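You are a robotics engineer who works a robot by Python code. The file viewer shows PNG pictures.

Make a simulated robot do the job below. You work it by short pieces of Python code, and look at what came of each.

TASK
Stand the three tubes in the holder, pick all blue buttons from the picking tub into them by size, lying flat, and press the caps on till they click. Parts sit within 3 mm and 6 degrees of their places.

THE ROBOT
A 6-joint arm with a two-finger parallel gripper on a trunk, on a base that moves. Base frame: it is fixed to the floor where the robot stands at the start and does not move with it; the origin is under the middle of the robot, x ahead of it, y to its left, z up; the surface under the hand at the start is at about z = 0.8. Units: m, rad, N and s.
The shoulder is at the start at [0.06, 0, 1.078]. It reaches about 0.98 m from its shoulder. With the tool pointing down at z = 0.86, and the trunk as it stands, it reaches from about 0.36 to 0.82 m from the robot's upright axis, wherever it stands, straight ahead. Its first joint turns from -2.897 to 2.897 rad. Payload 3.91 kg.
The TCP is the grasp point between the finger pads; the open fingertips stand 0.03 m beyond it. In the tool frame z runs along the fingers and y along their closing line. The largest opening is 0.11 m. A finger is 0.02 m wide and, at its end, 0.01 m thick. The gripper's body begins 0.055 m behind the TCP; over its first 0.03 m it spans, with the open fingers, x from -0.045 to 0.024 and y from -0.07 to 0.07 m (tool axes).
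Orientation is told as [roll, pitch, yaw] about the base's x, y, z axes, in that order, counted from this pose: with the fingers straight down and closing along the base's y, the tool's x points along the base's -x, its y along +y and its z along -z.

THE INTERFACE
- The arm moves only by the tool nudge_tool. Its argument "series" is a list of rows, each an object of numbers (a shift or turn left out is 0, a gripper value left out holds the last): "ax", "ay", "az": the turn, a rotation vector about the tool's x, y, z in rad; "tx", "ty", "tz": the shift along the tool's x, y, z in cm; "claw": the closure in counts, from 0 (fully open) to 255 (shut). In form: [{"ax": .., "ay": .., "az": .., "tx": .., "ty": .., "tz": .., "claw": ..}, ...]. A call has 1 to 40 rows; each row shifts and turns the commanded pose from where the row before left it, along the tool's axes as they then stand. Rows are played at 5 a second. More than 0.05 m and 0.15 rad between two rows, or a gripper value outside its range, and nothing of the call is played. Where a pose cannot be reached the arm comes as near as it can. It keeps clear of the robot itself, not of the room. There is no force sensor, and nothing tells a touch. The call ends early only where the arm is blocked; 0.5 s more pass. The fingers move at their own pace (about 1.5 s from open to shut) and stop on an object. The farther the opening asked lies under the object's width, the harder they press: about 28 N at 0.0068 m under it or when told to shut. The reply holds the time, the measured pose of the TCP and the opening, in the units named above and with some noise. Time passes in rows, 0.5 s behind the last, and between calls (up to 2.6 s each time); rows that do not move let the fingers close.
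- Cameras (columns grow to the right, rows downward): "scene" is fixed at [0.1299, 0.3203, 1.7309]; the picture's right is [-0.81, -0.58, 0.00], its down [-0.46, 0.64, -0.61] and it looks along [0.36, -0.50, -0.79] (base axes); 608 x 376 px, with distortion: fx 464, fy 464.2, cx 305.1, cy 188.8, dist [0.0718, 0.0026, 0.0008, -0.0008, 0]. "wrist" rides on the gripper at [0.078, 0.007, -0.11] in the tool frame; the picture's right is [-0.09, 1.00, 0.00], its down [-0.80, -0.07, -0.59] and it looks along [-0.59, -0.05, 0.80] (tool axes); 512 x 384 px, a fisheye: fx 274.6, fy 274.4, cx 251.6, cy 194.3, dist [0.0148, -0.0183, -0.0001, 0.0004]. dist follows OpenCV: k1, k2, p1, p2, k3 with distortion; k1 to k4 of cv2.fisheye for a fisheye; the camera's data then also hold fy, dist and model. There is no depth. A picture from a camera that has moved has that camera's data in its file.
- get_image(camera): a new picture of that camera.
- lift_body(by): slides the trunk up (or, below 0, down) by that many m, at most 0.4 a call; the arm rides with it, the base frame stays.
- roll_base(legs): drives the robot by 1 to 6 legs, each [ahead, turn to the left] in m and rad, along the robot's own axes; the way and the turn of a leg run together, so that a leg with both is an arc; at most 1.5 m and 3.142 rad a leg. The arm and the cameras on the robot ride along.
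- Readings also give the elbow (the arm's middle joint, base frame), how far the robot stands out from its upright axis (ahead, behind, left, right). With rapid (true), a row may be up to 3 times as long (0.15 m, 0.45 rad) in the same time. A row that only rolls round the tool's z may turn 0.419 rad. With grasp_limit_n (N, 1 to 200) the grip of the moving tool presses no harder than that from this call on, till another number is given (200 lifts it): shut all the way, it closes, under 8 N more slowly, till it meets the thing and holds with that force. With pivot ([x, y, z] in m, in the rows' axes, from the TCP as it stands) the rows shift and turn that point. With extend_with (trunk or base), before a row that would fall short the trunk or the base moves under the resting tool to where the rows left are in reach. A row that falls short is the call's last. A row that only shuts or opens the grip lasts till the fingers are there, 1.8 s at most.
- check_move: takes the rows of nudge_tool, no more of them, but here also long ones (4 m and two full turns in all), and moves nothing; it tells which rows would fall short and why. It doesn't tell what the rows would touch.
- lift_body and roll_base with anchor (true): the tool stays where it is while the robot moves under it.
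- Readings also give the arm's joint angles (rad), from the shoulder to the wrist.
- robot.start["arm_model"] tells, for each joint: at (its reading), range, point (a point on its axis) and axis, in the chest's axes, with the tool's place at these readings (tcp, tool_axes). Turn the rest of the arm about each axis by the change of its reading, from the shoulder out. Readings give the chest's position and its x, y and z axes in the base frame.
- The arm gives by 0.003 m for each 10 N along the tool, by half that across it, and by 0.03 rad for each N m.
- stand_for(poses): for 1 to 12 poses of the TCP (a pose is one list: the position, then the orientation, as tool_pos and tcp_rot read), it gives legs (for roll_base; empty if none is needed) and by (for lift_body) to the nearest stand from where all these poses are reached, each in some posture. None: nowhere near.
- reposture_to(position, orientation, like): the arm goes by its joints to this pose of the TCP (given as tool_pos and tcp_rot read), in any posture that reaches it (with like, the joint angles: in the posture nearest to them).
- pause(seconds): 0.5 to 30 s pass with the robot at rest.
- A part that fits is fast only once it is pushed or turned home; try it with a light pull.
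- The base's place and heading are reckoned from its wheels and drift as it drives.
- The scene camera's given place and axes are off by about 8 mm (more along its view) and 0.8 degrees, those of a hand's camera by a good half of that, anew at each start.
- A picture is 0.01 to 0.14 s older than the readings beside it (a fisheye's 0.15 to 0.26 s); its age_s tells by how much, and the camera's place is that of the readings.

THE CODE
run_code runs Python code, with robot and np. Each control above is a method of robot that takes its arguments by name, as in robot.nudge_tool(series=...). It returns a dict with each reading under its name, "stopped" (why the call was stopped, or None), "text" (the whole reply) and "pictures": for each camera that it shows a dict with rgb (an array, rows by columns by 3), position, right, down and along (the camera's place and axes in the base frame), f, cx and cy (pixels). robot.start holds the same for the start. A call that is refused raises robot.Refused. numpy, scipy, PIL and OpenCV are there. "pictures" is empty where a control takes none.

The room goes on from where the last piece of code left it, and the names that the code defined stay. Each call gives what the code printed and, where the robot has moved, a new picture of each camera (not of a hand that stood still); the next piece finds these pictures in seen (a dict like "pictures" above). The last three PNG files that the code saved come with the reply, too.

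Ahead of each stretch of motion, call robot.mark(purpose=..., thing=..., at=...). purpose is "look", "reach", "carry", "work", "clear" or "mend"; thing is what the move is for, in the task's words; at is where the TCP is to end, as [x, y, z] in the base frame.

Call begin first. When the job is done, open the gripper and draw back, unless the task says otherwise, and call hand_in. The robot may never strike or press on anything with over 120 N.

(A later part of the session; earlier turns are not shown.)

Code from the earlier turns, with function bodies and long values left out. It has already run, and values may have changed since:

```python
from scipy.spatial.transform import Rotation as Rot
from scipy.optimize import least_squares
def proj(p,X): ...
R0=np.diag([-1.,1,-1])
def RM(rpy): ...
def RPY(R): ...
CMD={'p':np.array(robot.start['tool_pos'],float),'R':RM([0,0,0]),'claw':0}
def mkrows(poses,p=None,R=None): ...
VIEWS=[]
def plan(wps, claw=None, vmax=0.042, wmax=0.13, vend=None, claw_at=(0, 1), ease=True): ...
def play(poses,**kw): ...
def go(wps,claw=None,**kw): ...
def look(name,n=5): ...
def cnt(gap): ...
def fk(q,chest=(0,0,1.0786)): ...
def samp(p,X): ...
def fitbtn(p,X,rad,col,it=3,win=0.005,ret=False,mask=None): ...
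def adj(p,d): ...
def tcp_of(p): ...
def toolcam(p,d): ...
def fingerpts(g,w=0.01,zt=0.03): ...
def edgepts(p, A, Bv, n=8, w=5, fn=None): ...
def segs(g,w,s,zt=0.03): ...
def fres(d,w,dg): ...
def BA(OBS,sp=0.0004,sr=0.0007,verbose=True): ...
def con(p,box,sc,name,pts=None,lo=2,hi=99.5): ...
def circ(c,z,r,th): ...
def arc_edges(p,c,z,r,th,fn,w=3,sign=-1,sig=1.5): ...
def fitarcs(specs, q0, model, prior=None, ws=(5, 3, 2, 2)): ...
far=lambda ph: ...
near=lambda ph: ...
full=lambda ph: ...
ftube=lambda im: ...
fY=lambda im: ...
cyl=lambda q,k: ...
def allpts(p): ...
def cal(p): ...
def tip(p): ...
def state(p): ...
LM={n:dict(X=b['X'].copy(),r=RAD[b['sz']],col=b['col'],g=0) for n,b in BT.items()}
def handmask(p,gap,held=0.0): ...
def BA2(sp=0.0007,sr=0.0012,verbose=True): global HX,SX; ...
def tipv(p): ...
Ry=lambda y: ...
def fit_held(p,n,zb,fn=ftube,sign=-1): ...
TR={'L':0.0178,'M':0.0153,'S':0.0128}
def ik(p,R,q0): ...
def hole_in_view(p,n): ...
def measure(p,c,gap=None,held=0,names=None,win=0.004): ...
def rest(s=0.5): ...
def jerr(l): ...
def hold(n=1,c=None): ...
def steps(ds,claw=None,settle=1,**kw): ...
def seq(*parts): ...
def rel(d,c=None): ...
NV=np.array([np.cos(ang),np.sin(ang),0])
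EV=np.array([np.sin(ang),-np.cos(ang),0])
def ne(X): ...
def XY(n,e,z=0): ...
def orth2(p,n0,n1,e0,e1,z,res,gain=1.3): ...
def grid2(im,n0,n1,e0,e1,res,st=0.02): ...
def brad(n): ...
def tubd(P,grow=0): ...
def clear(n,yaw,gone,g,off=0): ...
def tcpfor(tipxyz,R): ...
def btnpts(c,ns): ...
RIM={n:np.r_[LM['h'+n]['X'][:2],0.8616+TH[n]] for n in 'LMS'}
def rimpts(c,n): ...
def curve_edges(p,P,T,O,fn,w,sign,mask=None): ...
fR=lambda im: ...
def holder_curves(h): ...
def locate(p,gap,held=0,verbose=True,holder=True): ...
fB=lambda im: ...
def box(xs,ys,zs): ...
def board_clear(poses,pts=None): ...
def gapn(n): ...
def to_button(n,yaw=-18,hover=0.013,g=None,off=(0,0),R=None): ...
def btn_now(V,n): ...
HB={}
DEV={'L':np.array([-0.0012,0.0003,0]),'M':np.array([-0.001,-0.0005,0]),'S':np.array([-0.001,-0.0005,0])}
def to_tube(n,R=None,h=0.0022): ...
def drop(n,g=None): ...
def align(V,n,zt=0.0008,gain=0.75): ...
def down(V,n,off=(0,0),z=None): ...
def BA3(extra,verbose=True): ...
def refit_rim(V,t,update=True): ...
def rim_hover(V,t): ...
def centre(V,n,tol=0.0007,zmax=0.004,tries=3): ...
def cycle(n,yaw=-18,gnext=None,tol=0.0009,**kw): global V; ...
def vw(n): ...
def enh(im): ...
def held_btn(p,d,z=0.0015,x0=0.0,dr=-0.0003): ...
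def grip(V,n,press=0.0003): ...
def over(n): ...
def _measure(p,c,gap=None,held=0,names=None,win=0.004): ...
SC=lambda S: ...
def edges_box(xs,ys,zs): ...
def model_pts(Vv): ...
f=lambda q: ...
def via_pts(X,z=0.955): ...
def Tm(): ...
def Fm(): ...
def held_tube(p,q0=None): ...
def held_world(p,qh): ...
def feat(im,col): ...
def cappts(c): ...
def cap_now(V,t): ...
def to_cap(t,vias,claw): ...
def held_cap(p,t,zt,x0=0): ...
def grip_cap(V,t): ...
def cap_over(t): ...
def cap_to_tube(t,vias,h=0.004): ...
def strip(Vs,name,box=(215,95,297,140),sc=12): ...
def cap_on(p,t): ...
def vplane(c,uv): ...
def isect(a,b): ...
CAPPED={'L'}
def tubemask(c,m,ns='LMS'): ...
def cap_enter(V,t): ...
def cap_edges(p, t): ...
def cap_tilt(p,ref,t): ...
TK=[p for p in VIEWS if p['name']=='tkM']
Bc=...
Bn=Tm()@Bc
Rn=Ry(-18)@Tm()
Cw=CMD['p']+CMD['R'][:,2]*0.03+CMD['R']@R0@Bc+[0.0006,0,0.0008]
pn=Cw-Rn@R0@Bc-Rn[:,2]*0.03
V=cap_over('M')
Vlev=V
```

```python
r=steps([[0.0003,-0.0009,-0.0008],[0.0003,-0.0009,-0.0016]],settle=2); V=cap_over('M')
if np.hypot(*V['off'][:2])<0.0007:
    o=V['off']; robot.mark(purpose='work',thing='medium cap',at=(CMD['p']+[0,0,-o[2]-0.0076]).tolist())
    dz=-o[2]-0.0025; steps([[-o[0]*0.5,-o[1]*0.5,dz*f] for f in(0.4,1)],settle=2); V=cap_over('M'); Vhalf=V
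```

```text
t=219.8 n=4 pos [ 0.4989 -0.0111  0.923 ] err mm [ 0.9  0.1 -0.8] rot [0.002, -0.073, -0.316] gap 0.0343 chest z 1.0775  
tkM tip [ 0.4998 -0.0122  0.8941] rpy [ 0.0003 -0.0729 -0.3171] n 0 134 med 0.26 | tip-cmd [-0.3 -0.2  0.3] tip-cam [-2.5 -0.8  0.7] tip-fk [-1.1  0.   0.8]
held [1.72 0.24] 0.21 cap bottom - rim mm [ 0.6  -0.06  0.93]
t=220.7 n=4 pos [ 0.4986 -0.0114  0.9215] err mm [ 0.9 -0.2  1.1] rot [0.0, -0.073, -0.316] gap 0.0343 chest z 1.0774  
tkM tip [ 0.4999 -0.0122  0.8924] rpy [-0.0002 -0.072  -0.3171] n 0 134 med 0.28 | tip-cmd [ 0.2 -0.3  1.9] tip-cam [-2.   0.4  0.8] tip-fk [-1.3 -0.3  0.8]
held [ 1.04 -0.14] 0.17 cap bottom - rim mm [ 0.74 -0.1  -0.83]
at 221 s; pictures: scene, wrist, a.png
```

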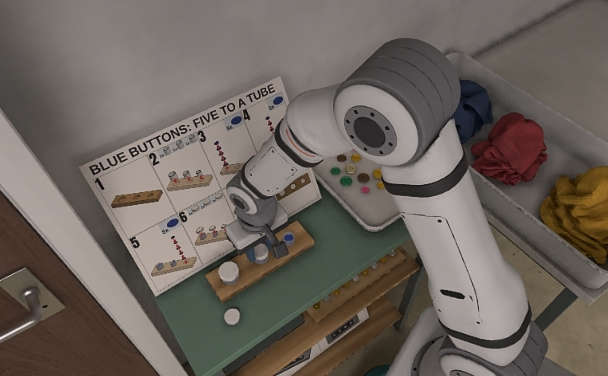

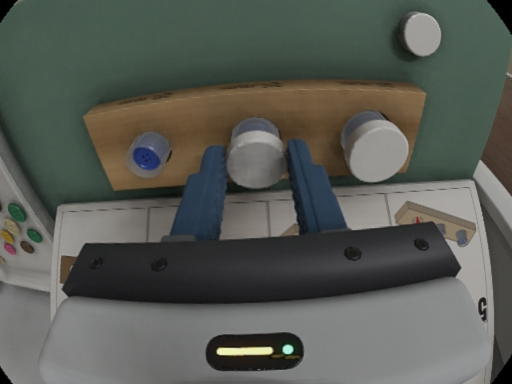

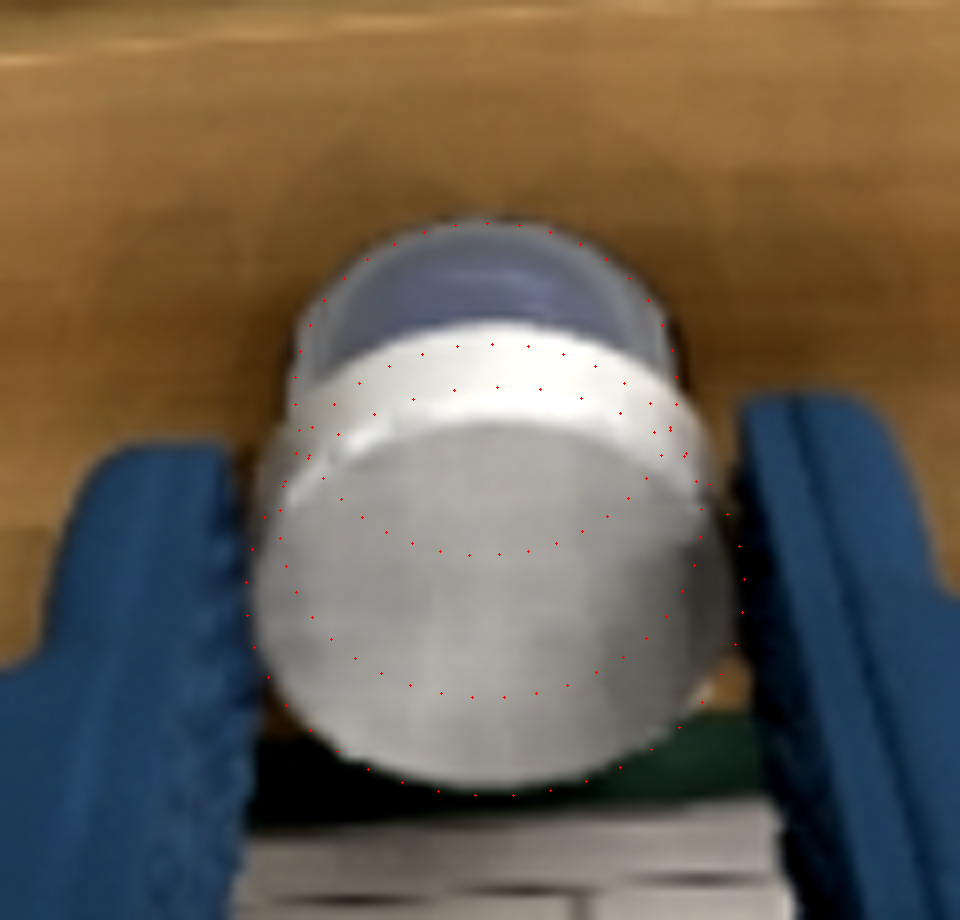

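```python
def tube_lat(p,t,zs=np.linspace(0.872,0.880,9)):
    c=p['c']; v=(RIM[t]-c['position']); v[2]=0; dist=np.linalg.norm(v); v/=dist; s=np.array([-v[1],v[0],0]); out=[]
    for k in(-1,1):
        al=np.arcsin(TR[t]/dist); o=k*s*np.cos(al)-v*np.sin(al); P=np.array([np.r_[RIM[t][:2],z]+o*TR[t] for z in zs])
        ok,uv,nr=curve_edges(c,P,np.tile([0,0,1.],(len(P),1)),np.tile(o,(len(P),1)),fB,3,-1)
        px=np.linalg.norm(proj(c,P+o*0.001)-proj(c,P),axis=1); d=((uv-proj(c,P))*nr).sum(1)/px; out.append(d[ok])
    print(p['name'],'right wall out',np.round(out[0],2),'left wall out',np.round(out[1],2)); return (np.median(out[1])-np.median(out[0]))/2
TK=[p for p in VIEWS if p['name']=='tkM']
for p in TK: print('   shift to the left mm %.2f'%tube_lat(p,'M',np.linspace(0.871,0.877,5)))
a,Bc=cap_tilt(V,Vlev,'M'); print((held_world(V,Bc)-RIM['M'])*1e3)
con(V,(222,112,290,150),16,'a.png',np.vstack([proj(V['c'],circ(LM['hM']['X'],0.8699,0.016,np.linspace(0,6.28,80))),proj(V['c'],circ(RIM['M'],RIM['M'][2],TR['M'],np.linspace(0,6.28,80)))]))
con(TK[1],(222,112,290,150),16,'b.png',np.vstack([proj(TK[1]['c'],circ(LM['hM']['X'],0.8699,0.016,np.linspace(0,6.28,80))),proj(TK[1]['c'],circ(RIM['M'],RIM['M'][2],TR['M'],np.linspace(0,6.28,80)))]))
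```

```text
tkM right wall out [ 0.41  0.8   1.2   1.39 -1.02] left wall out [0.08 0.44 0.6  0.93 1.22]
   shift to the left mm -0.10
tkM right wall out [0.28 0.23 0.19 0.13 0.02] left wall out [-0.21  0.   -0.04 -0.17 -0.16]
   shift to the left mm -0.18
tkM right wall out [0.14 0.03 0.06 0.55 1.  ] left wall out [ 0.   -0.07 -0.14 -0.42 -0.3 ]
   shift to the left mm -0.14
tkM right wall out [-0.    0.44  0.52  0.88  1.2 ] left wall out [-0.31 -0.16  0.26  0.35  0.53]
   shift to the left mm -0.13
tkM right wall out [ 0.14  0.1   0.01 -0.01  0.09] left wall out [-0.51 -0.34  0.08  0.68  1.29]
   shift to the left mm -0.00
tkM right wall out [0.53 0.53 0.47 0.39 0.35] left wall out [-0.22 -0.06 -0.16 -0.25 -0.09]
   shift to the left mm -0.31
tkM right wall out [0.49 0.42 0.35 0.3  0.23] left wall out [-0.03 -0.16 -0.27 -0.12  0.34]
   shift to the left mm -0.24
edges px [ 0.27  1.69 -0.67] tilt deg 3.7 dx,dz [0.17 0.23] res [ 1.7 -1.1 -0.7  0.8] bottom centre [ 1.29  0.   -3.24]
[ 0.3324  0.0386 -0.581 ]
at 221 s; pictures: a.png, b.png
```

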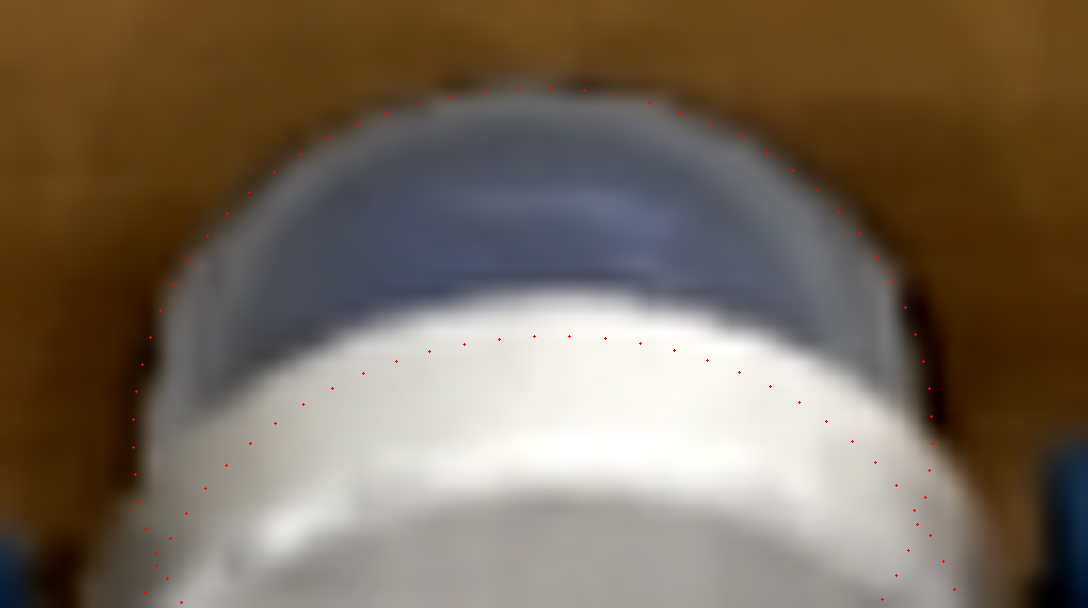

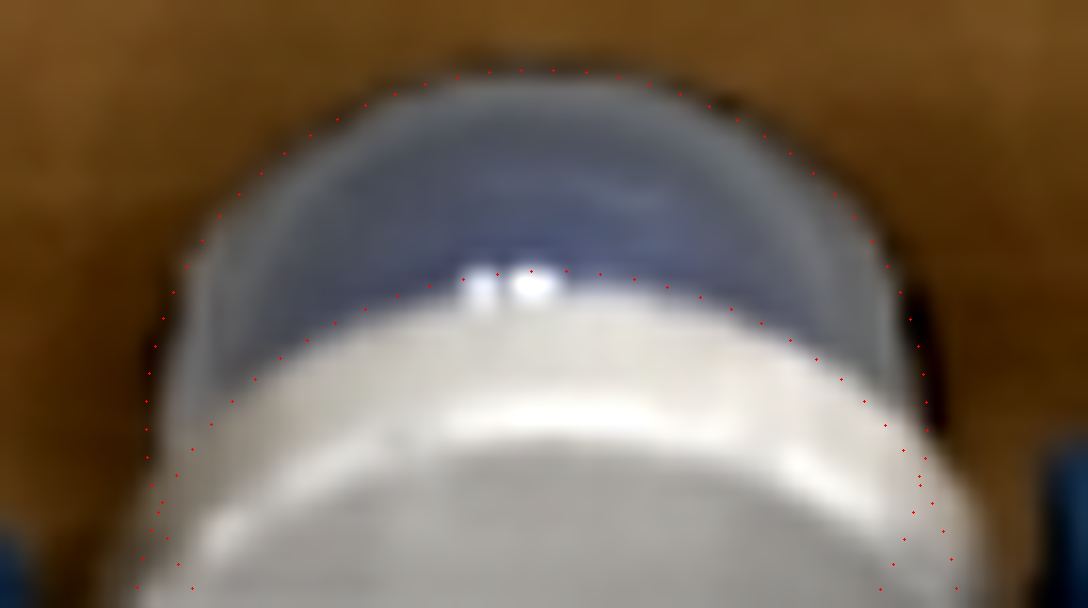

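```python
robot.mark(purpose='mend',thing='medium cap',at=(CMD['p']-0.001*NV).tolist())
RIM['M']+=0.0003*EV
d=-0.0013*NV+0.0003*EV
r=steps([[0,0,0.0014]+0.3*d,[0,0,0.0014]+d],settle=2); V=cap_over('M'); a,Bc=cap_tilt(V,Vlev,'M'); o=held_world(V,Bc)-RIM['M']; print(ne(o)*1e3,o[2]*1e3)
```

```text
t=221.6 n=4 pos [ 0.4967 -0.0102  0.9222] err mm [0.4 0.9 0.4] rot [0.002, -0.073, -0.316] gap 0.0343 chest z 1.0774  
tkM tip [ 0.4992 -0.0121  0.8925] rpy [ 0.0007 -0.0728 -0.317 ] n 0 134 med 0.27 | tip-cmd [ 0.8 -0.3  0.6] tip-cam [-1.1 -0.4 -0.2] tip-fk [ 0.1 -0.4  0.6]
held [ 0.81 -0.03] 0.2 cap bottom - rim mm [ 0.14  0.25 -0.71]
edges px [ 0.39  1.95 -1.05] tilt deg 4.7 dx,dz [0.21 0.17] res [ 1.2 -0.8 -0.5  0.6] bottom centre [ 1.18  0.   -3.29]
[-0.4877 -0.281 ] -0.5133205051846002
at 222 s; pictures: scene, wrist, a.png
```

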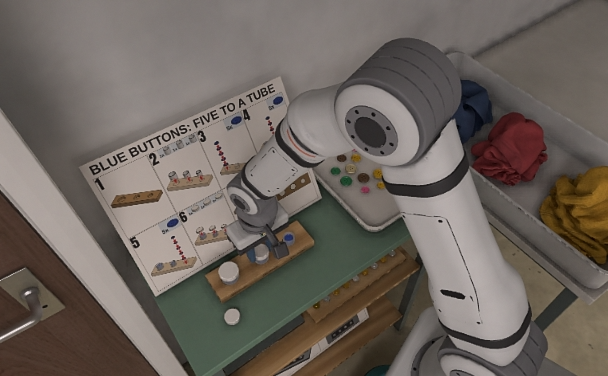

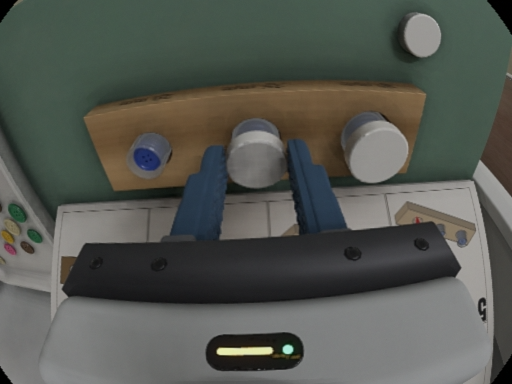

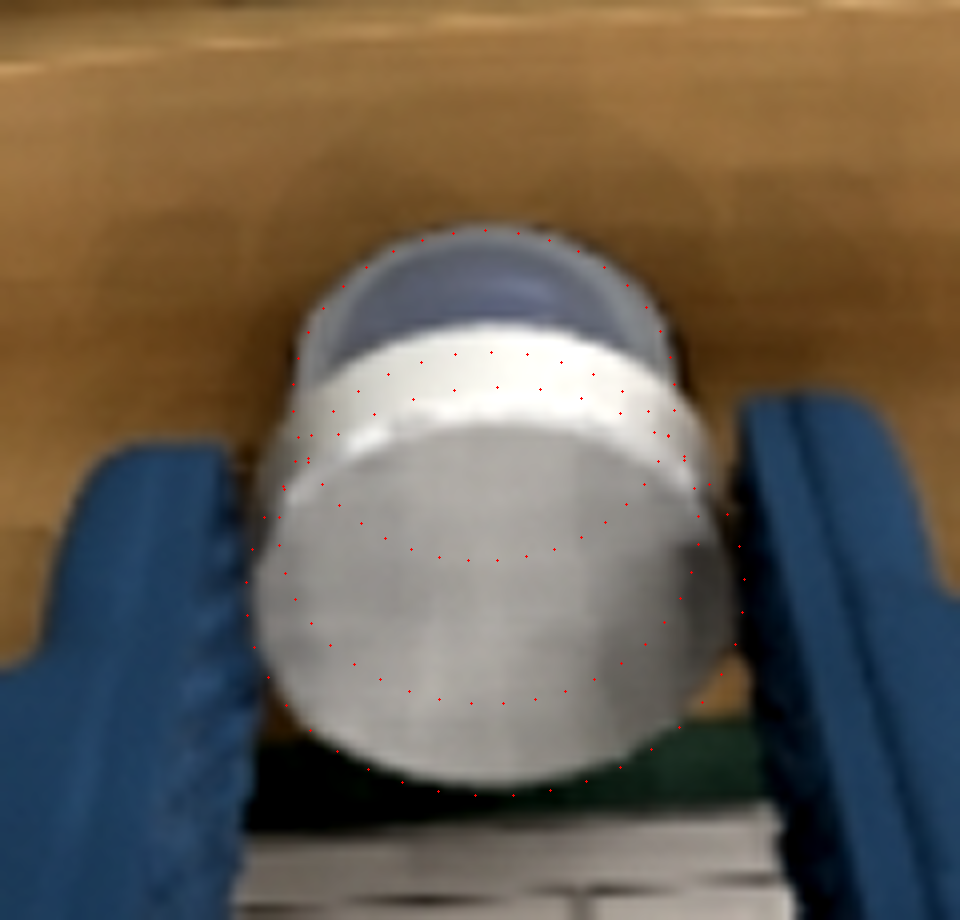

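```python
robot.mark(purpose='work',thing='medium cap',at=(CMD['p']+[0,0,-0.007]).tolist())
d=-0.0006*NV+0.0002*EV
r=steps([[0,0,0.0002]+d,[0,0,-0.0012]+d,[0,0,-0.0028]+d],settle=2); V=cap_over('M'); a,Bc=cap_tilt(V,Vlev,'M'); o=held_world(V,Bc)-RIM['M']; print(ne(o)*1e3,o[2]*1e3)
```

```text
t=222.7 n=5 pos [ 0.4968 -0.0113  0.9174] err mm [ 1.1 -0.2 -1.6] rot [0.002, -0.073, -0.316] gap 0.0343 chest z 1.0774  
tkM tip [ 0.4981 -0.0125  0.8891] rpy [ 0.0007 -0.0712 -0.3172] n 0 132 med 0.27 | tip-cmd [ 0.3 -0.7  0. ] tip-cam [-2.1 -1.2  0.2] tip-fk [-0.9 -0.9  0.8]
held [ 0.82 -0.01] 0.2 cap bottom - rim mm [-0.96 -0.11 -4.12]
edges px [ 0.4   1.96 -1.14] tilt deg 4.8 dx,dz [0.21 0.15] res [ 1.1 -0.7 -0.5  0.5] bottom centre [ 1.15  0.   -3.31]
[-1.4465  0.4044] -3.933424630789717
at 223 s; pictures: scene, wrist, a.png
```

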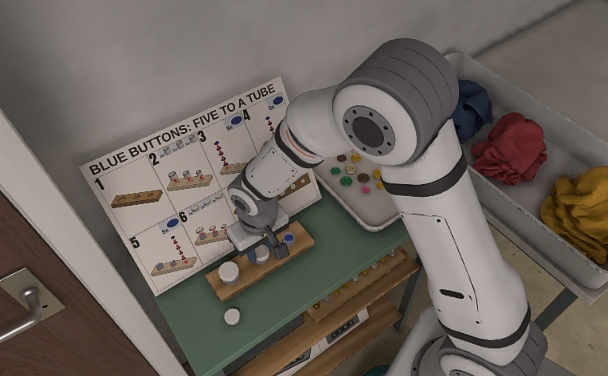

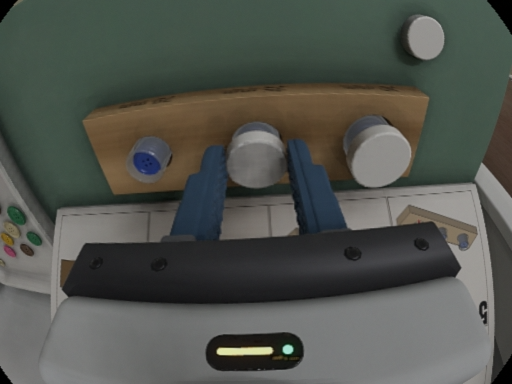

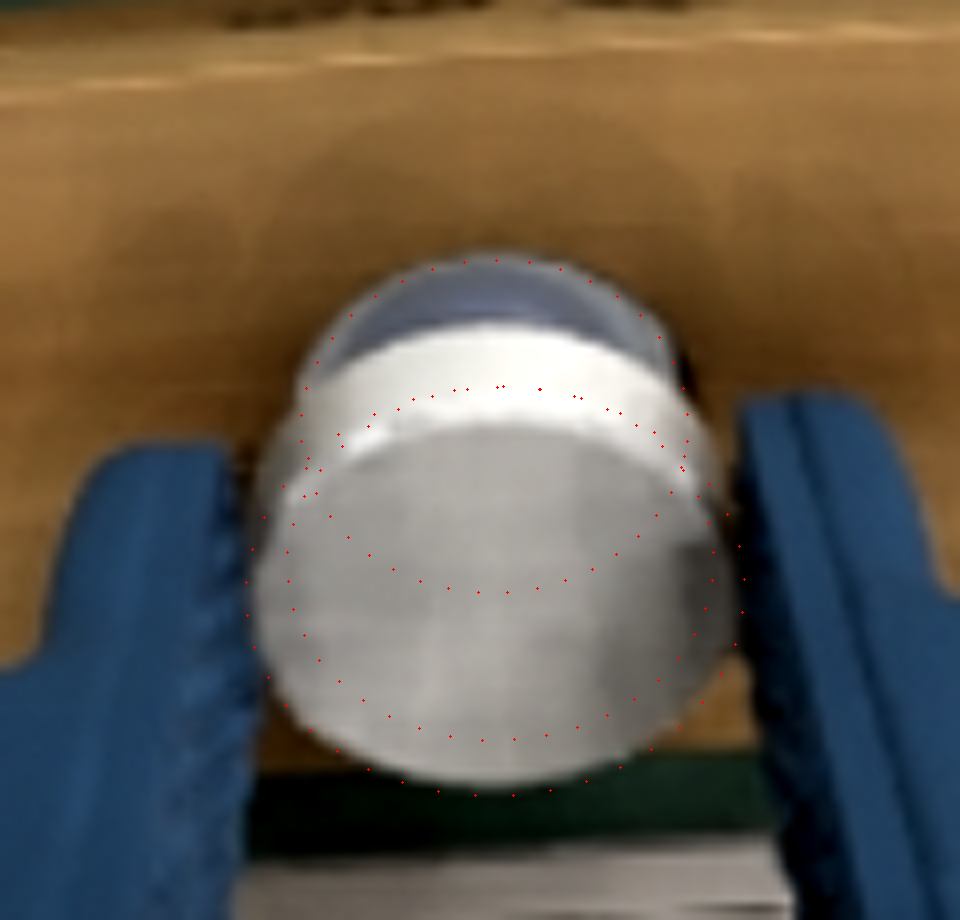

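```python
Vhalf=V; d=0.001*NV-0.0003*EV
r=steps([[0,0,-0.001]+d,[0,0,-0.004]+d,[0,0,-0.007]+d,[0,0,-0.010]+d,[0,0,-0.013]+d],settle=2); V=cap_over('M'); a,Bc=cap_tilt(V,Vlev,'M'); o=held_world(V,Bc)-RIM['M']; print(ne(o)*1e3,o[2]*1e3); Vseat=V
```

```text
t=224.2 n=7 pos [ 0.4975 -0.012   0.9142] err mm [ 0.8 -0.9  8.2] rot [0.005, -0.08, -0.316] gap 0.0343 chest z 1.0773  
tkM tip [ 0.4987 -0.0126  0.8843] rpy [ 0.0035 -0.0812 -0.3184] n 0 131 med 0.23 | tip-cmd [-0.1 -0.7  8.3] tip-cam [-2.2 -0.2 -0.5] tip-fk [ 0.6 -1.5  1.5]
held [2.64 0.01] 0.28 cap bottom - rim mm [-0.33 -0.17 -8.83]
edges px [1.09 1.58 1.17] tilt deg 0.3 dx,dz [0.71 0.23] res [ 1.5 -0.9 -0.7  0.8] bottom centre [ 2.38  0.   -3.26]
[0.4018 0.2697] -8.602157530272603
at 224 s; pictures: scene, wrist, a.png
```

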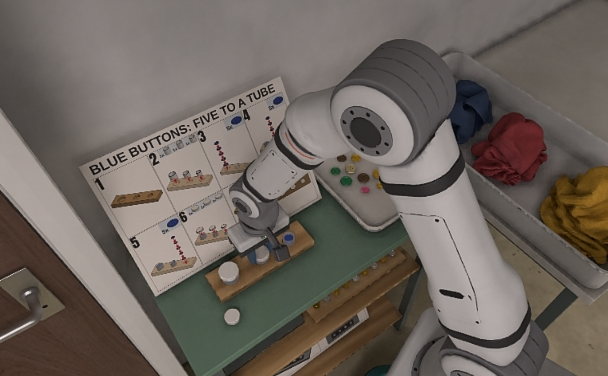

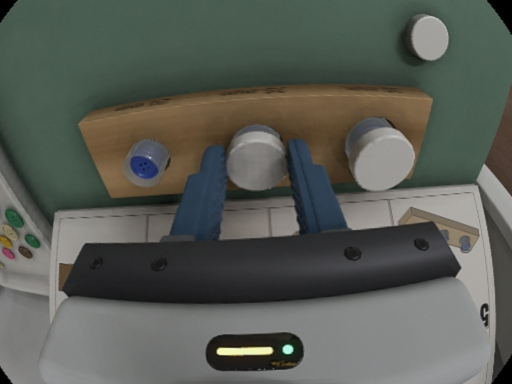

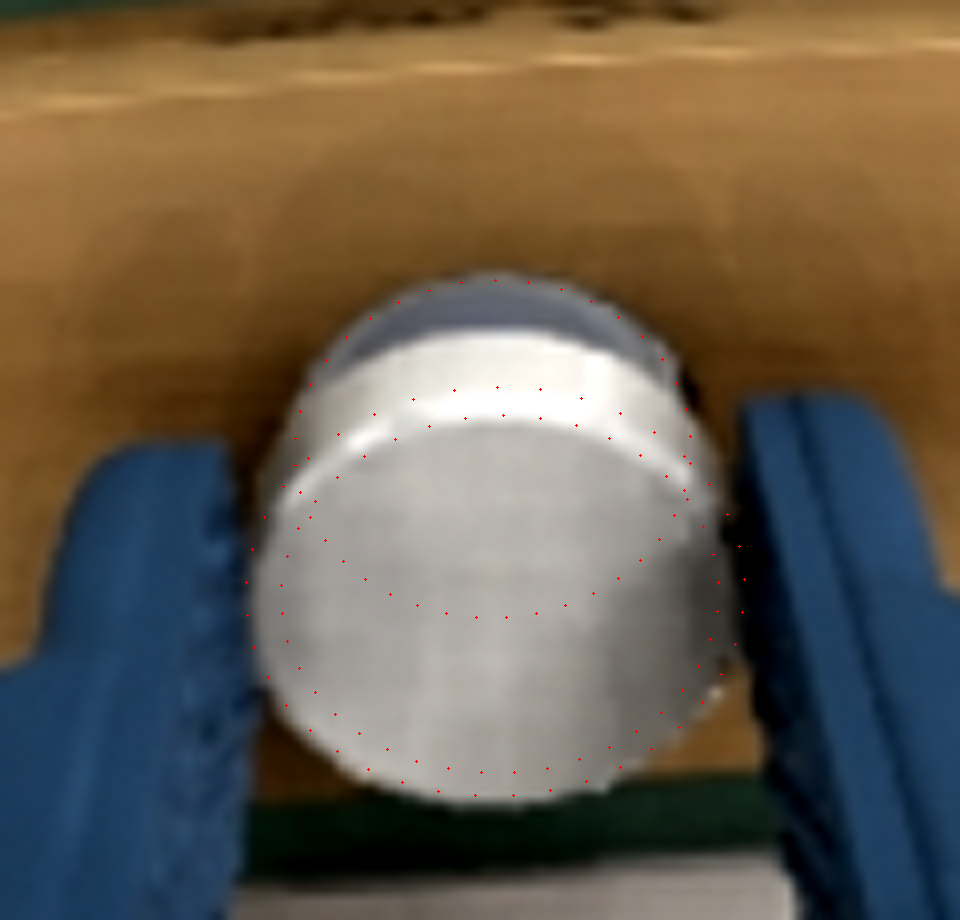

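```python
robot.mark(purpose='work',thing='medium cap',at=(CMD['p']+[0,0,0.0128]).tolist())
steps([[0,0,0.005],[0,0,0.009],[0,0,0.0128]],settle=2); V=cap_over('M'); Vpull=V; strip([Vhalf,Vseat,V],'b.png',(215,108,297,140))
```

```text
t=225.3 n=5 pos [ 0.4965 -0.0105  0.9161] err mm [-0.2  0.6 -2.7] rot [0.001, -0.071, -0.315] gap 0.0343 chest z 1.0771  
tkM tip [ 0.4985 -0.0124  0.8877] rpy [ 0.     -0.0727 -0.3171] n 0 132 med 0.27 | tip-cmd [-0.3 -0.6 -1.1] tip-cam [-1.3  0.5  0.8] tip-fk [-0.9 -1.4  1. ]
held [ 2.76 -0.11] 0.18 cap bottom - rim mm [-0.56 -0.05 -5.46]
at 225 s; pictures: scene, wrist, a.png, b.png
```

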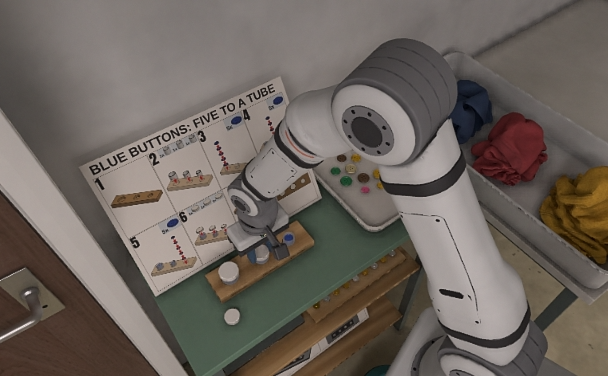

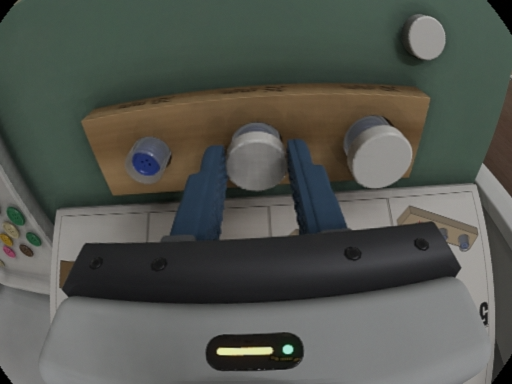

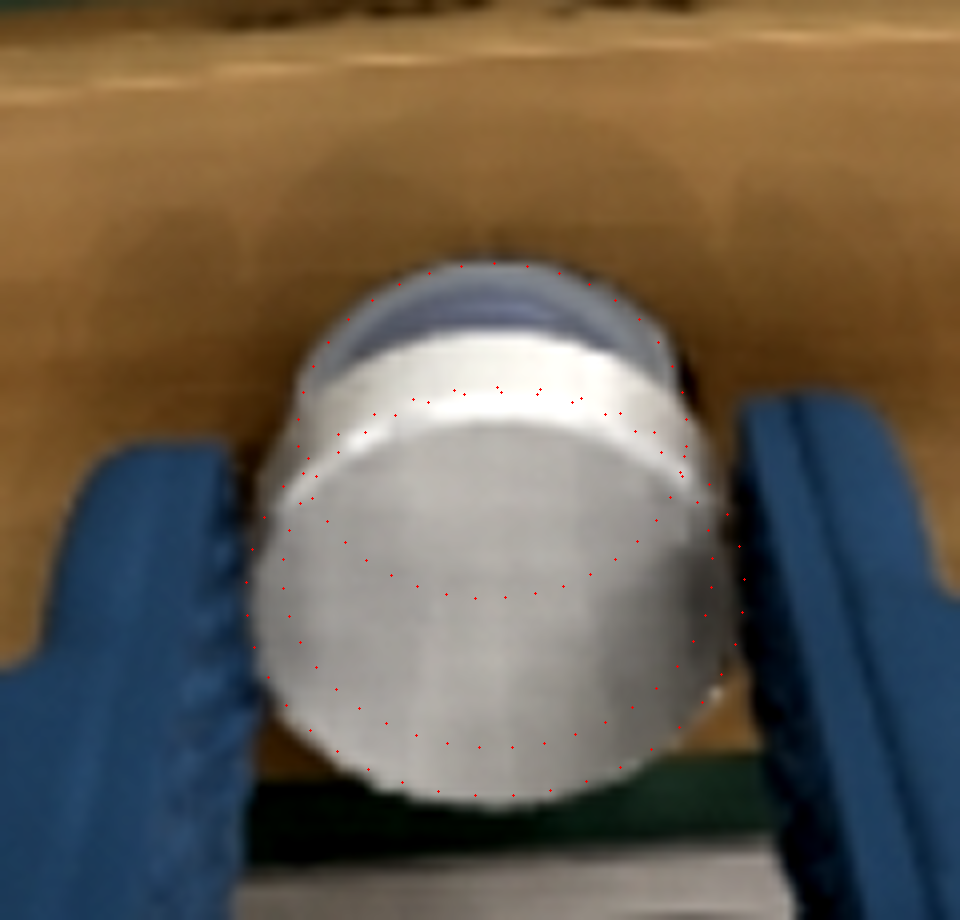

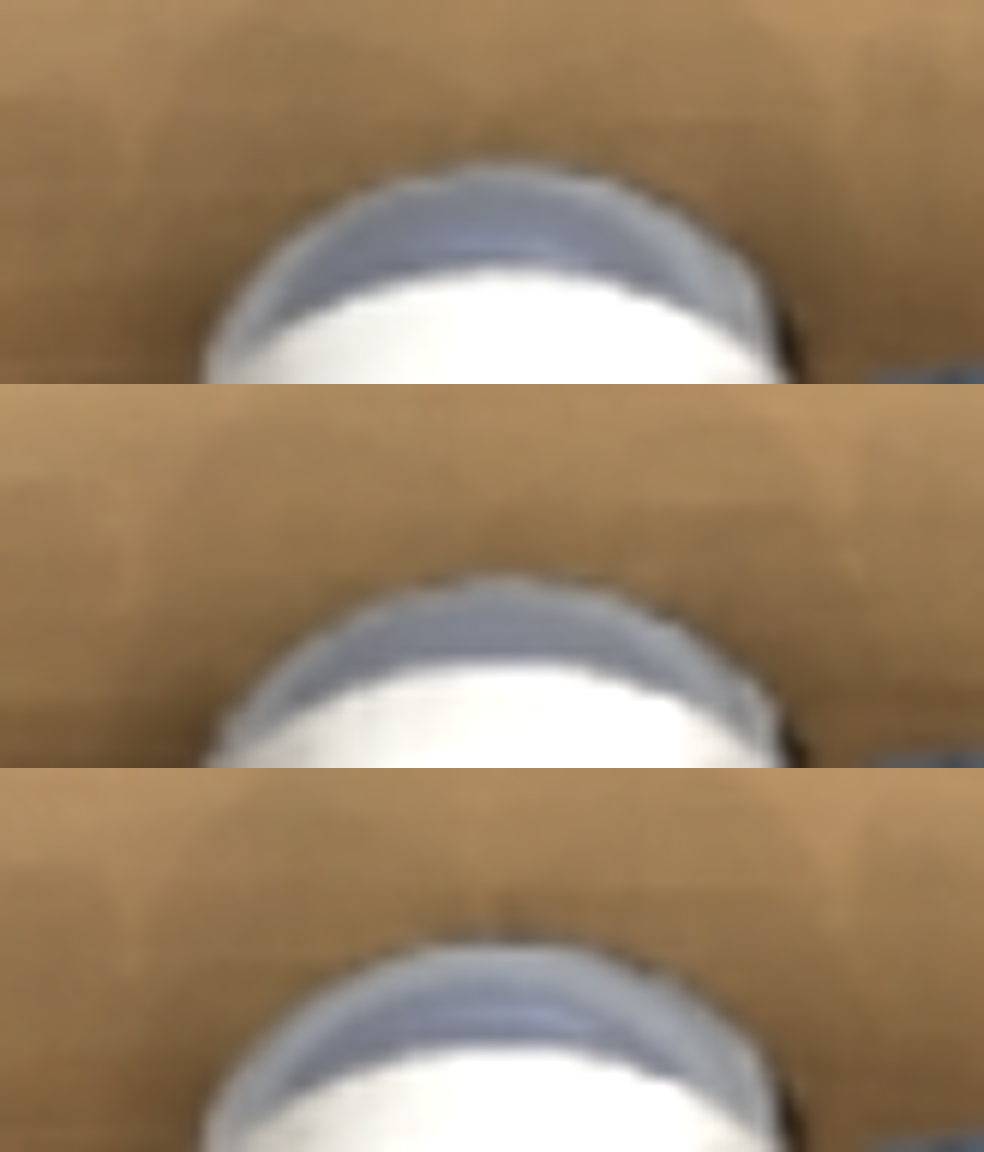

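```python
robot.mark(purpose='work',thing='medium cap',at=(CMD['p']+[0,0,-0.006]).tolist())
steps([[0,0,-0.0032],[0,0,-0.006]],settle=2); V=cap_over('M'); print(V['dev']*1e3)
if V['off'][2]<-0.0078:
    robot.mark(purpose='clear',thing='medium cap',at=(CMD['p']+[0,0,0.002]).tolist())
    r=play(seq(lambda:rel([0,0,0.002],cnt(0.045)),lambda:hold(1)))
    V=look('rkM'); locate(V,r['finger_gap'],0.004); cap_on(V,'M'); refit_rim(V,'S')
    strip([Vseat,Vpull,V],'b.png',(215,108,297,140))
```

```text
t=226.2 n=4 pos [ 0.4967 -0.0109  0.9135] err mm [-0.   0.2  0.7] rot [0.001, -0.072, -0.317] gap 0.0343 chest z 1.0772  
tkM tip [ 0.4984 -0.0127  0.8846] rpy [ 0.0001 -0.0746 -0.3177] n 0 131 med 0.21 | tip-cmd [-0.4 -0.9  1.7] tip-cam [-1.5  0.2 -0. ] tip-fk [-1.1 -1.3  1.1]
held [ 2.77 -0.09] 0.22 cap bottom - rim mm [-0.64 -0.32 -8.61]
[-0.3966 -0.883   1.7396]
t=226.9 n=2 pos [ 0.4968 -0.0109  0.9133] err mm [ 0.1  0.2 -1.5] rot [0.001, -0.072, -0.317] gap 0.0447 chest z 1.0771  
rkM tip [ 0.4986 -0.0126  0.8842] rpy [-0.0003 -0.0743 -0.3177] n 0 127 med 0.23 | tip-cmd [-0.3 -0.8 -0.7] tip-cam [-1.4  0.2 -0.2] tip-fk [-0.2 -1.1  1.2]
cap M vs hole [-0.65 -0.03] 0.11
rim S shift [0.25 0.15] e 0.22
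at 227 s; pictures: scene, wrist, a.png, b.png
```

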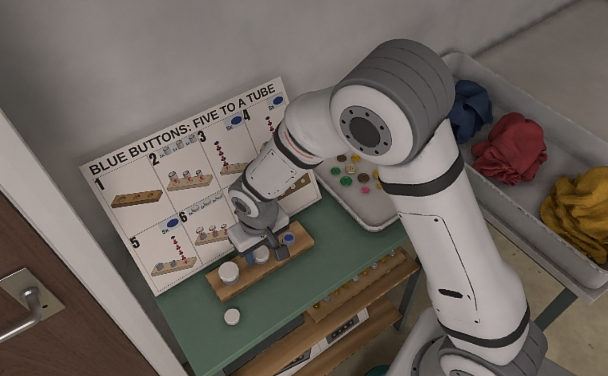

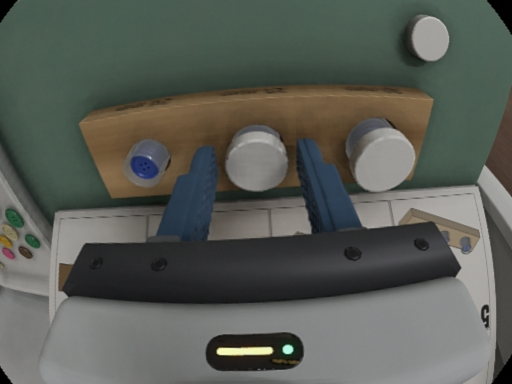

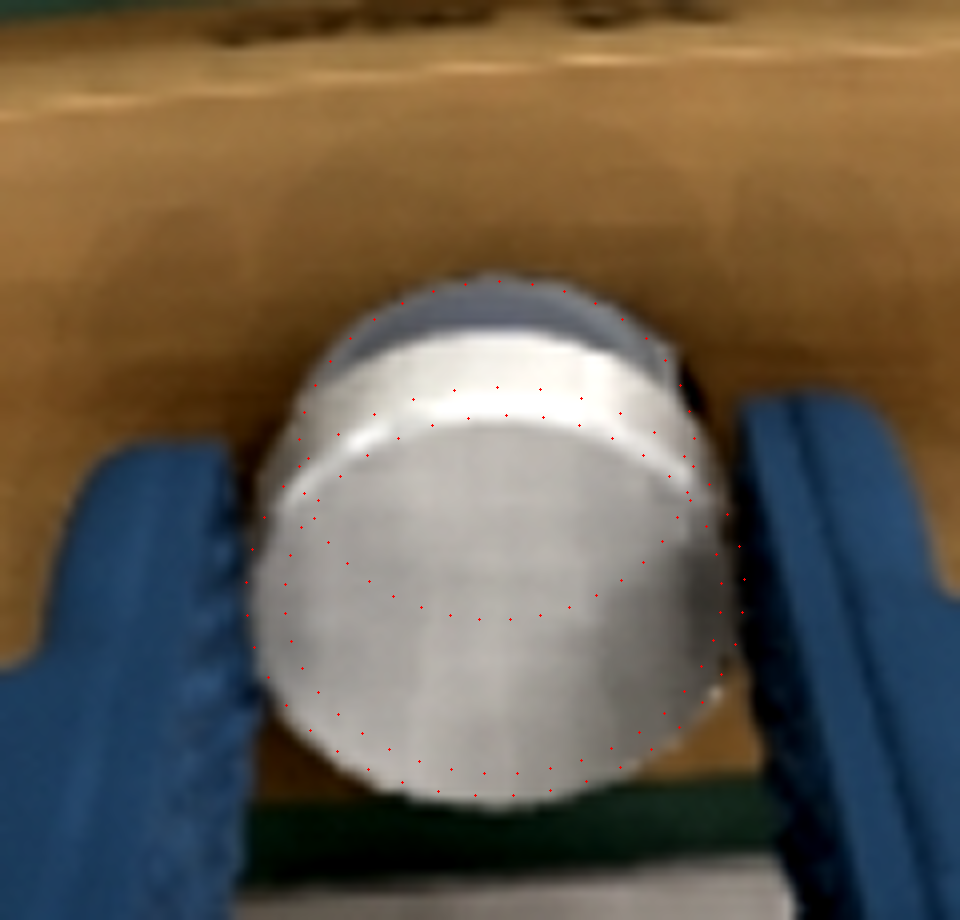

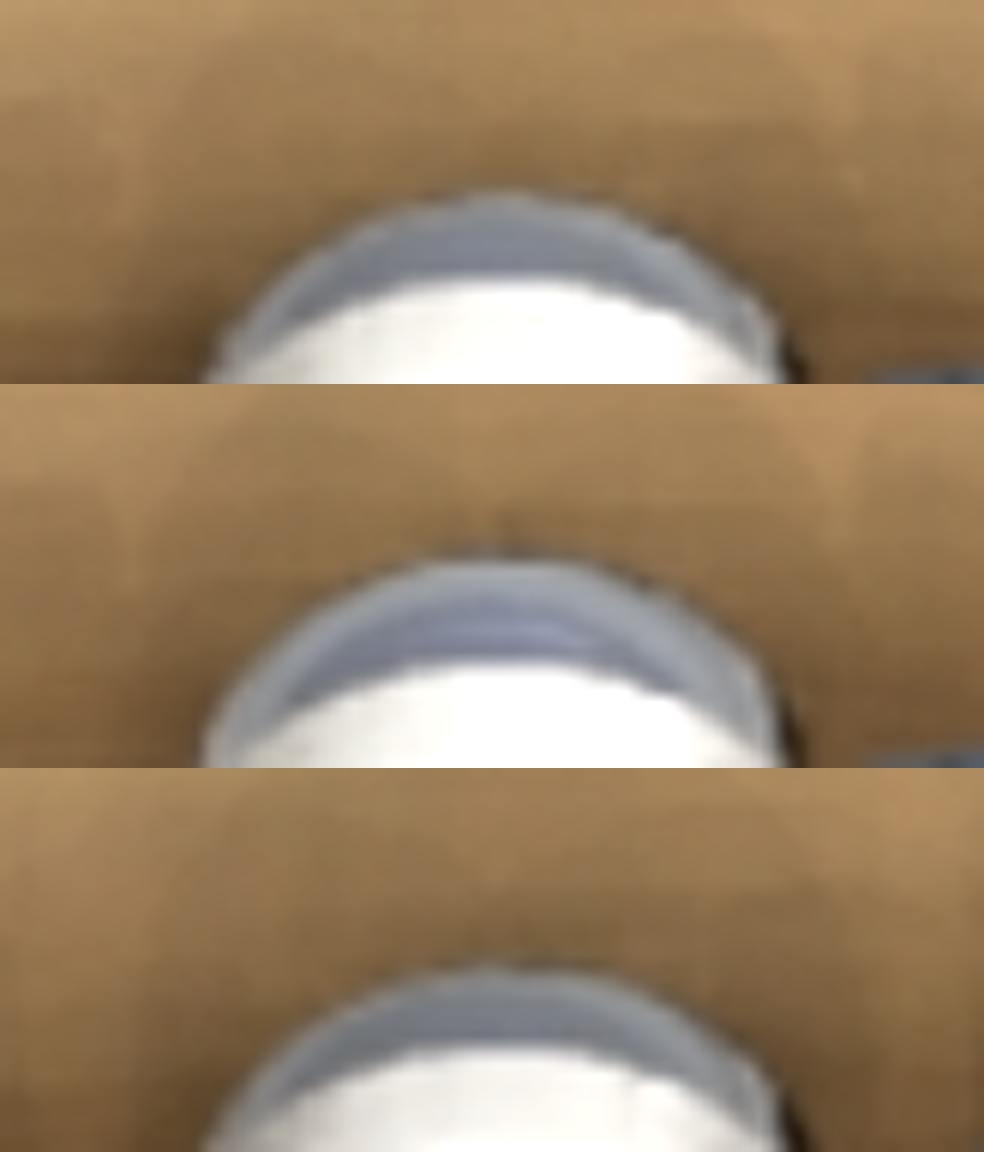

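```python
CAPPED.add('M'); TILT=0.0
print(ne(CMD['p']), ne(LM['kS']['X']), ne(RIM['L']), ne(RIM['M']))
V=to_cap('S',[XY(0.445,-0.19,0.950)],0.04)
```

```text
[ 0.4759 -0.1429] [ 0.4114 -0.2555] [ 0.4818 -0.2174] [ 0.4802 -0.1424]
(np.float64(0.0581347037041407), np.float64(0.20480802849278046))
t=228.6 n=8 pos [0.4706 0.1154 0.8968] err mm [-0.2 -1.5  0.8] rot [-0.001, -0.001, -0.315] gap 0.0402 chest z 1.0771  
hkS tip [0.4714 0.115  0.8674] rpy [-0.0054  0.0014 -0.3178] n 0 97 med 0.36 | tip-cmd [ 0.7 -1.8  1.4] tip-cam [-0.7 -0.4 -0.3] tip-fk [-0.8 -2.1  0.9]
cap S moved [ 0.13 -0.06] e 0.13 in hand [-1.21  0.46 -7.12]
at 229 s; pictures: scene, wrist
```

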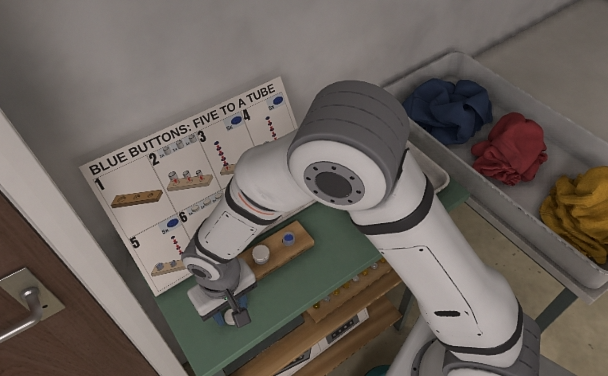

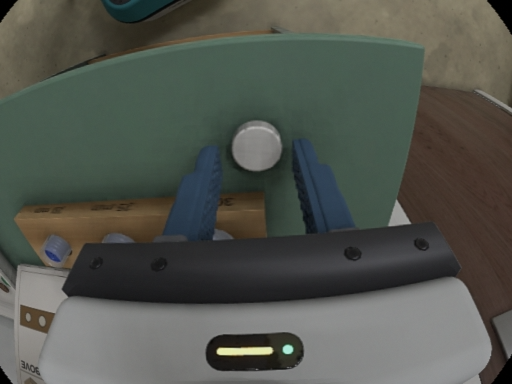

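```python
V=grip_cap(V,'S'); VgS=V
```

```text
cap S moved [ 0.13 -0.06] e 0.13 in hand [-1.21  0.46 -7.12]
t=230.0 n=5 pos [0.4699 0.1182 0.8817] err mm [-0.1  0.7 -0.4] rot [-0.002, 0.002, -0.315] gap 0.0288 chest z 1.0771  
ckS tip [0.4692 0.1169 0.853 ] rpy [-0.0037  0.0023 -0.3172] n 0 51 med 0.28 | tip-cmd [-0.7 -0.6  0.9] tip-cam [-2.  -0.1  0.4] tip-fk [-0.2 -1.1  1.9]
held [1.4074 0.2001] 0.11580320803671358 top above tips 7.3
at 230 s; pictures: scene, wrist, c.png
```

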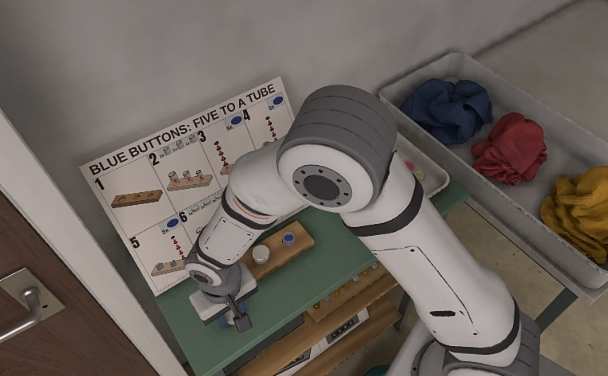

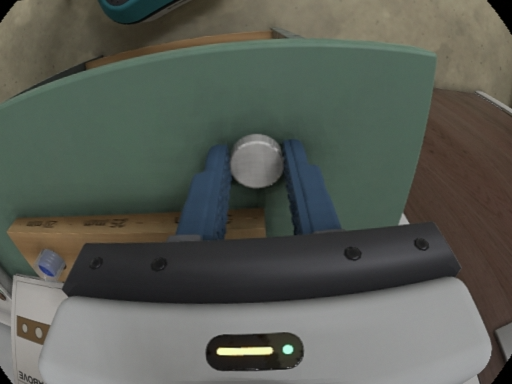

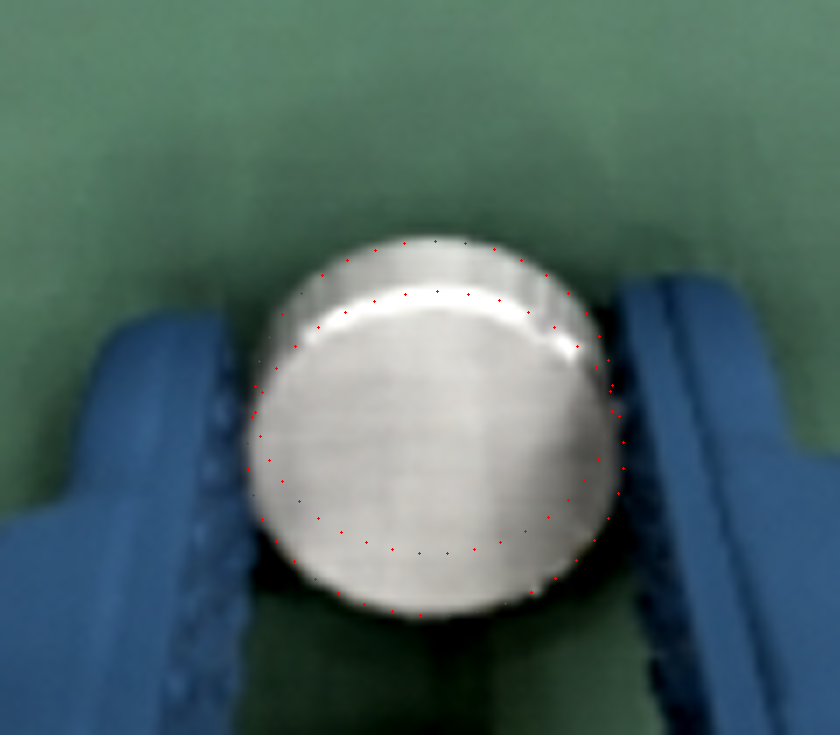

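```python
print(DEV, RIM['S'], LM['hS']['X'], TR)
DEV['S']=DEV['S']+0.0005*NV
V=cap_to_tube('S',[XY(0.44,-0.17,0.948)]); VaS=V; print('n,e off',V['off']@NV*1e3,V['off']@EV*1e3)
```

```text
{'L': array([-0.0015, -0.0005,  0.    ]), 'M': array([-0.0005, -0.0005,  0.    ]), 'S': array([-0.0008, -0.0012, -0.0003])} [ 0.4777 -0.0789  0.8866] [ 0.4786 -0.0793  0.8699] {'L': 0.0178, 'M': 0.0153, 'S': 0.0128}
t=232.1 n=10 pos [ 0.4758 -0.0758  0.9219] err mm [-0.9  1.3 -1. ] rot [-0.002, 0.001, -0.315] gap 0.0287 chest z 1.0771  
tkS tip [ 0.4762 -0.076   0.8932] rpy [-0.0023  0.001  -0.3162] n 0 84 med 0.28 | tip-cmd [-0.5  1.1  0.3] tip-cam [-0.5  1.2  0.2] tip-fk [-0.2 -0.6  1.3]
held [1.62 0.36] 0.31 cap bottom - rim mm [-0.11  2.57  4.63]
n,e off -0.8949868548033995 -2.412738131597559
at 232 s; pictures: scene, wrist, a.png
```

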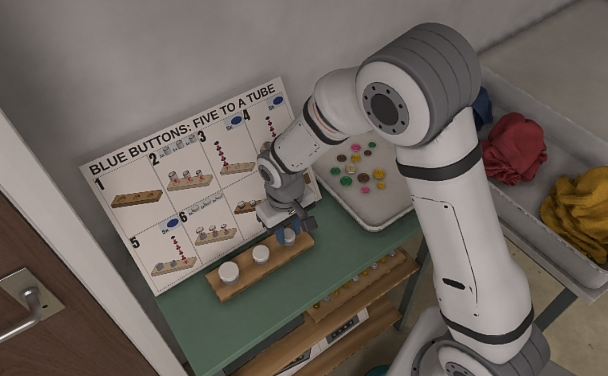

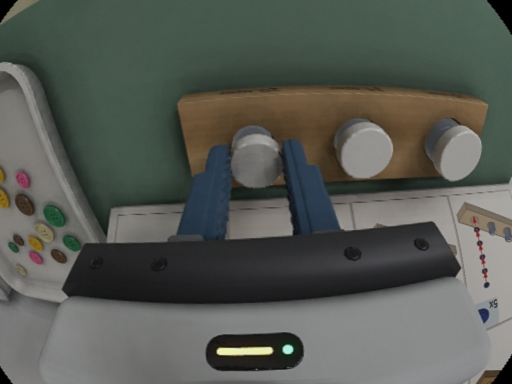

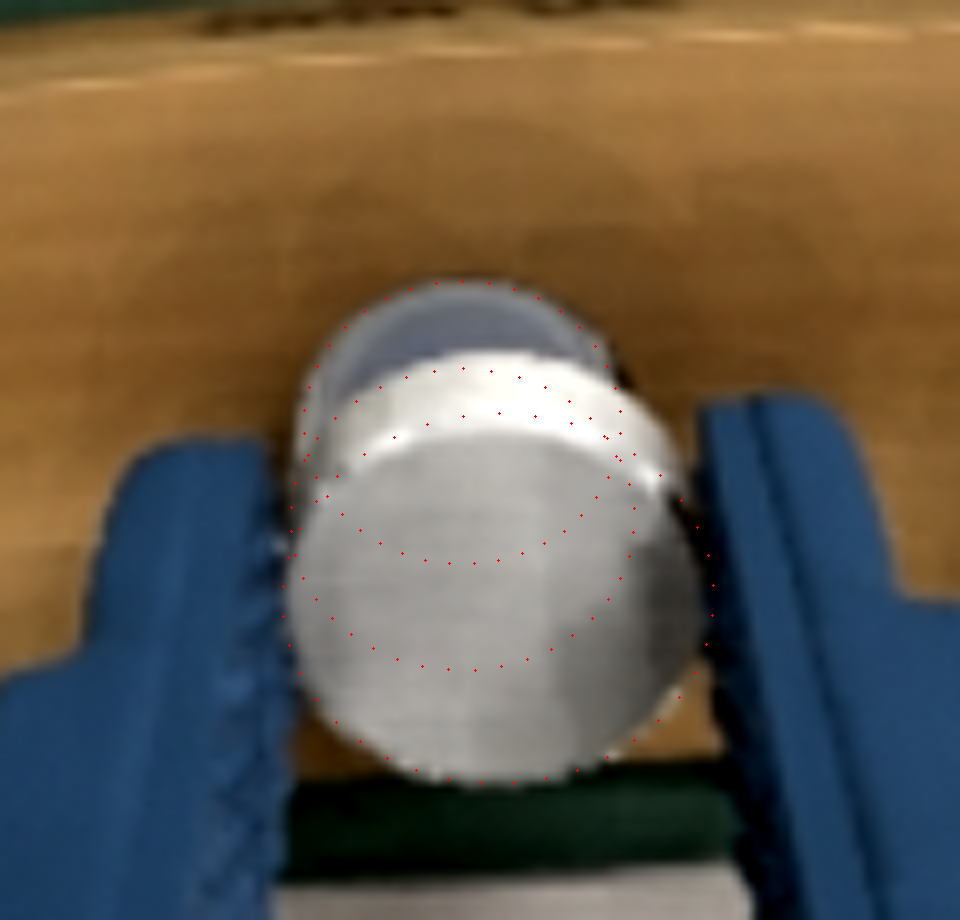

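```python
d=0.0021*EV+0.0002*NV
steps([d*0.8+[0,0,-0.0012],d+[0,0,-0.0028]],settle=2); V=cap_over('S'); VbS=V; print('n,e off',V['off']@NV*1e3,V['off']@EV*1e3)
```

```text
t=233.0 n=4 pos [ 0.4758 -0.0788  0.9199] err mm [-0.4  0.4 -0.2] rot [-0.002, 0.002, -0.315] gap 0.0287 chest z 1.0771  
tkS tip [ 0.4756 -0.079   0.8909] rpy [-0.0019  0.0016 -0.317 ] n 0 84 med 0.26 | tip-cmd [-0.6  0.1  0.8] tip-cam [-1.9  0.  -0.2] tip-fk [ 0.  -1.7  1.1]
held [1.49 0.12] 0.24 cap bottom - rim mm [-0.69 -0.47  2.33]
n,e off -0.5082203630535377 0.6613702480014741
at 233 s; pictures: scene, wrist, a.png
```

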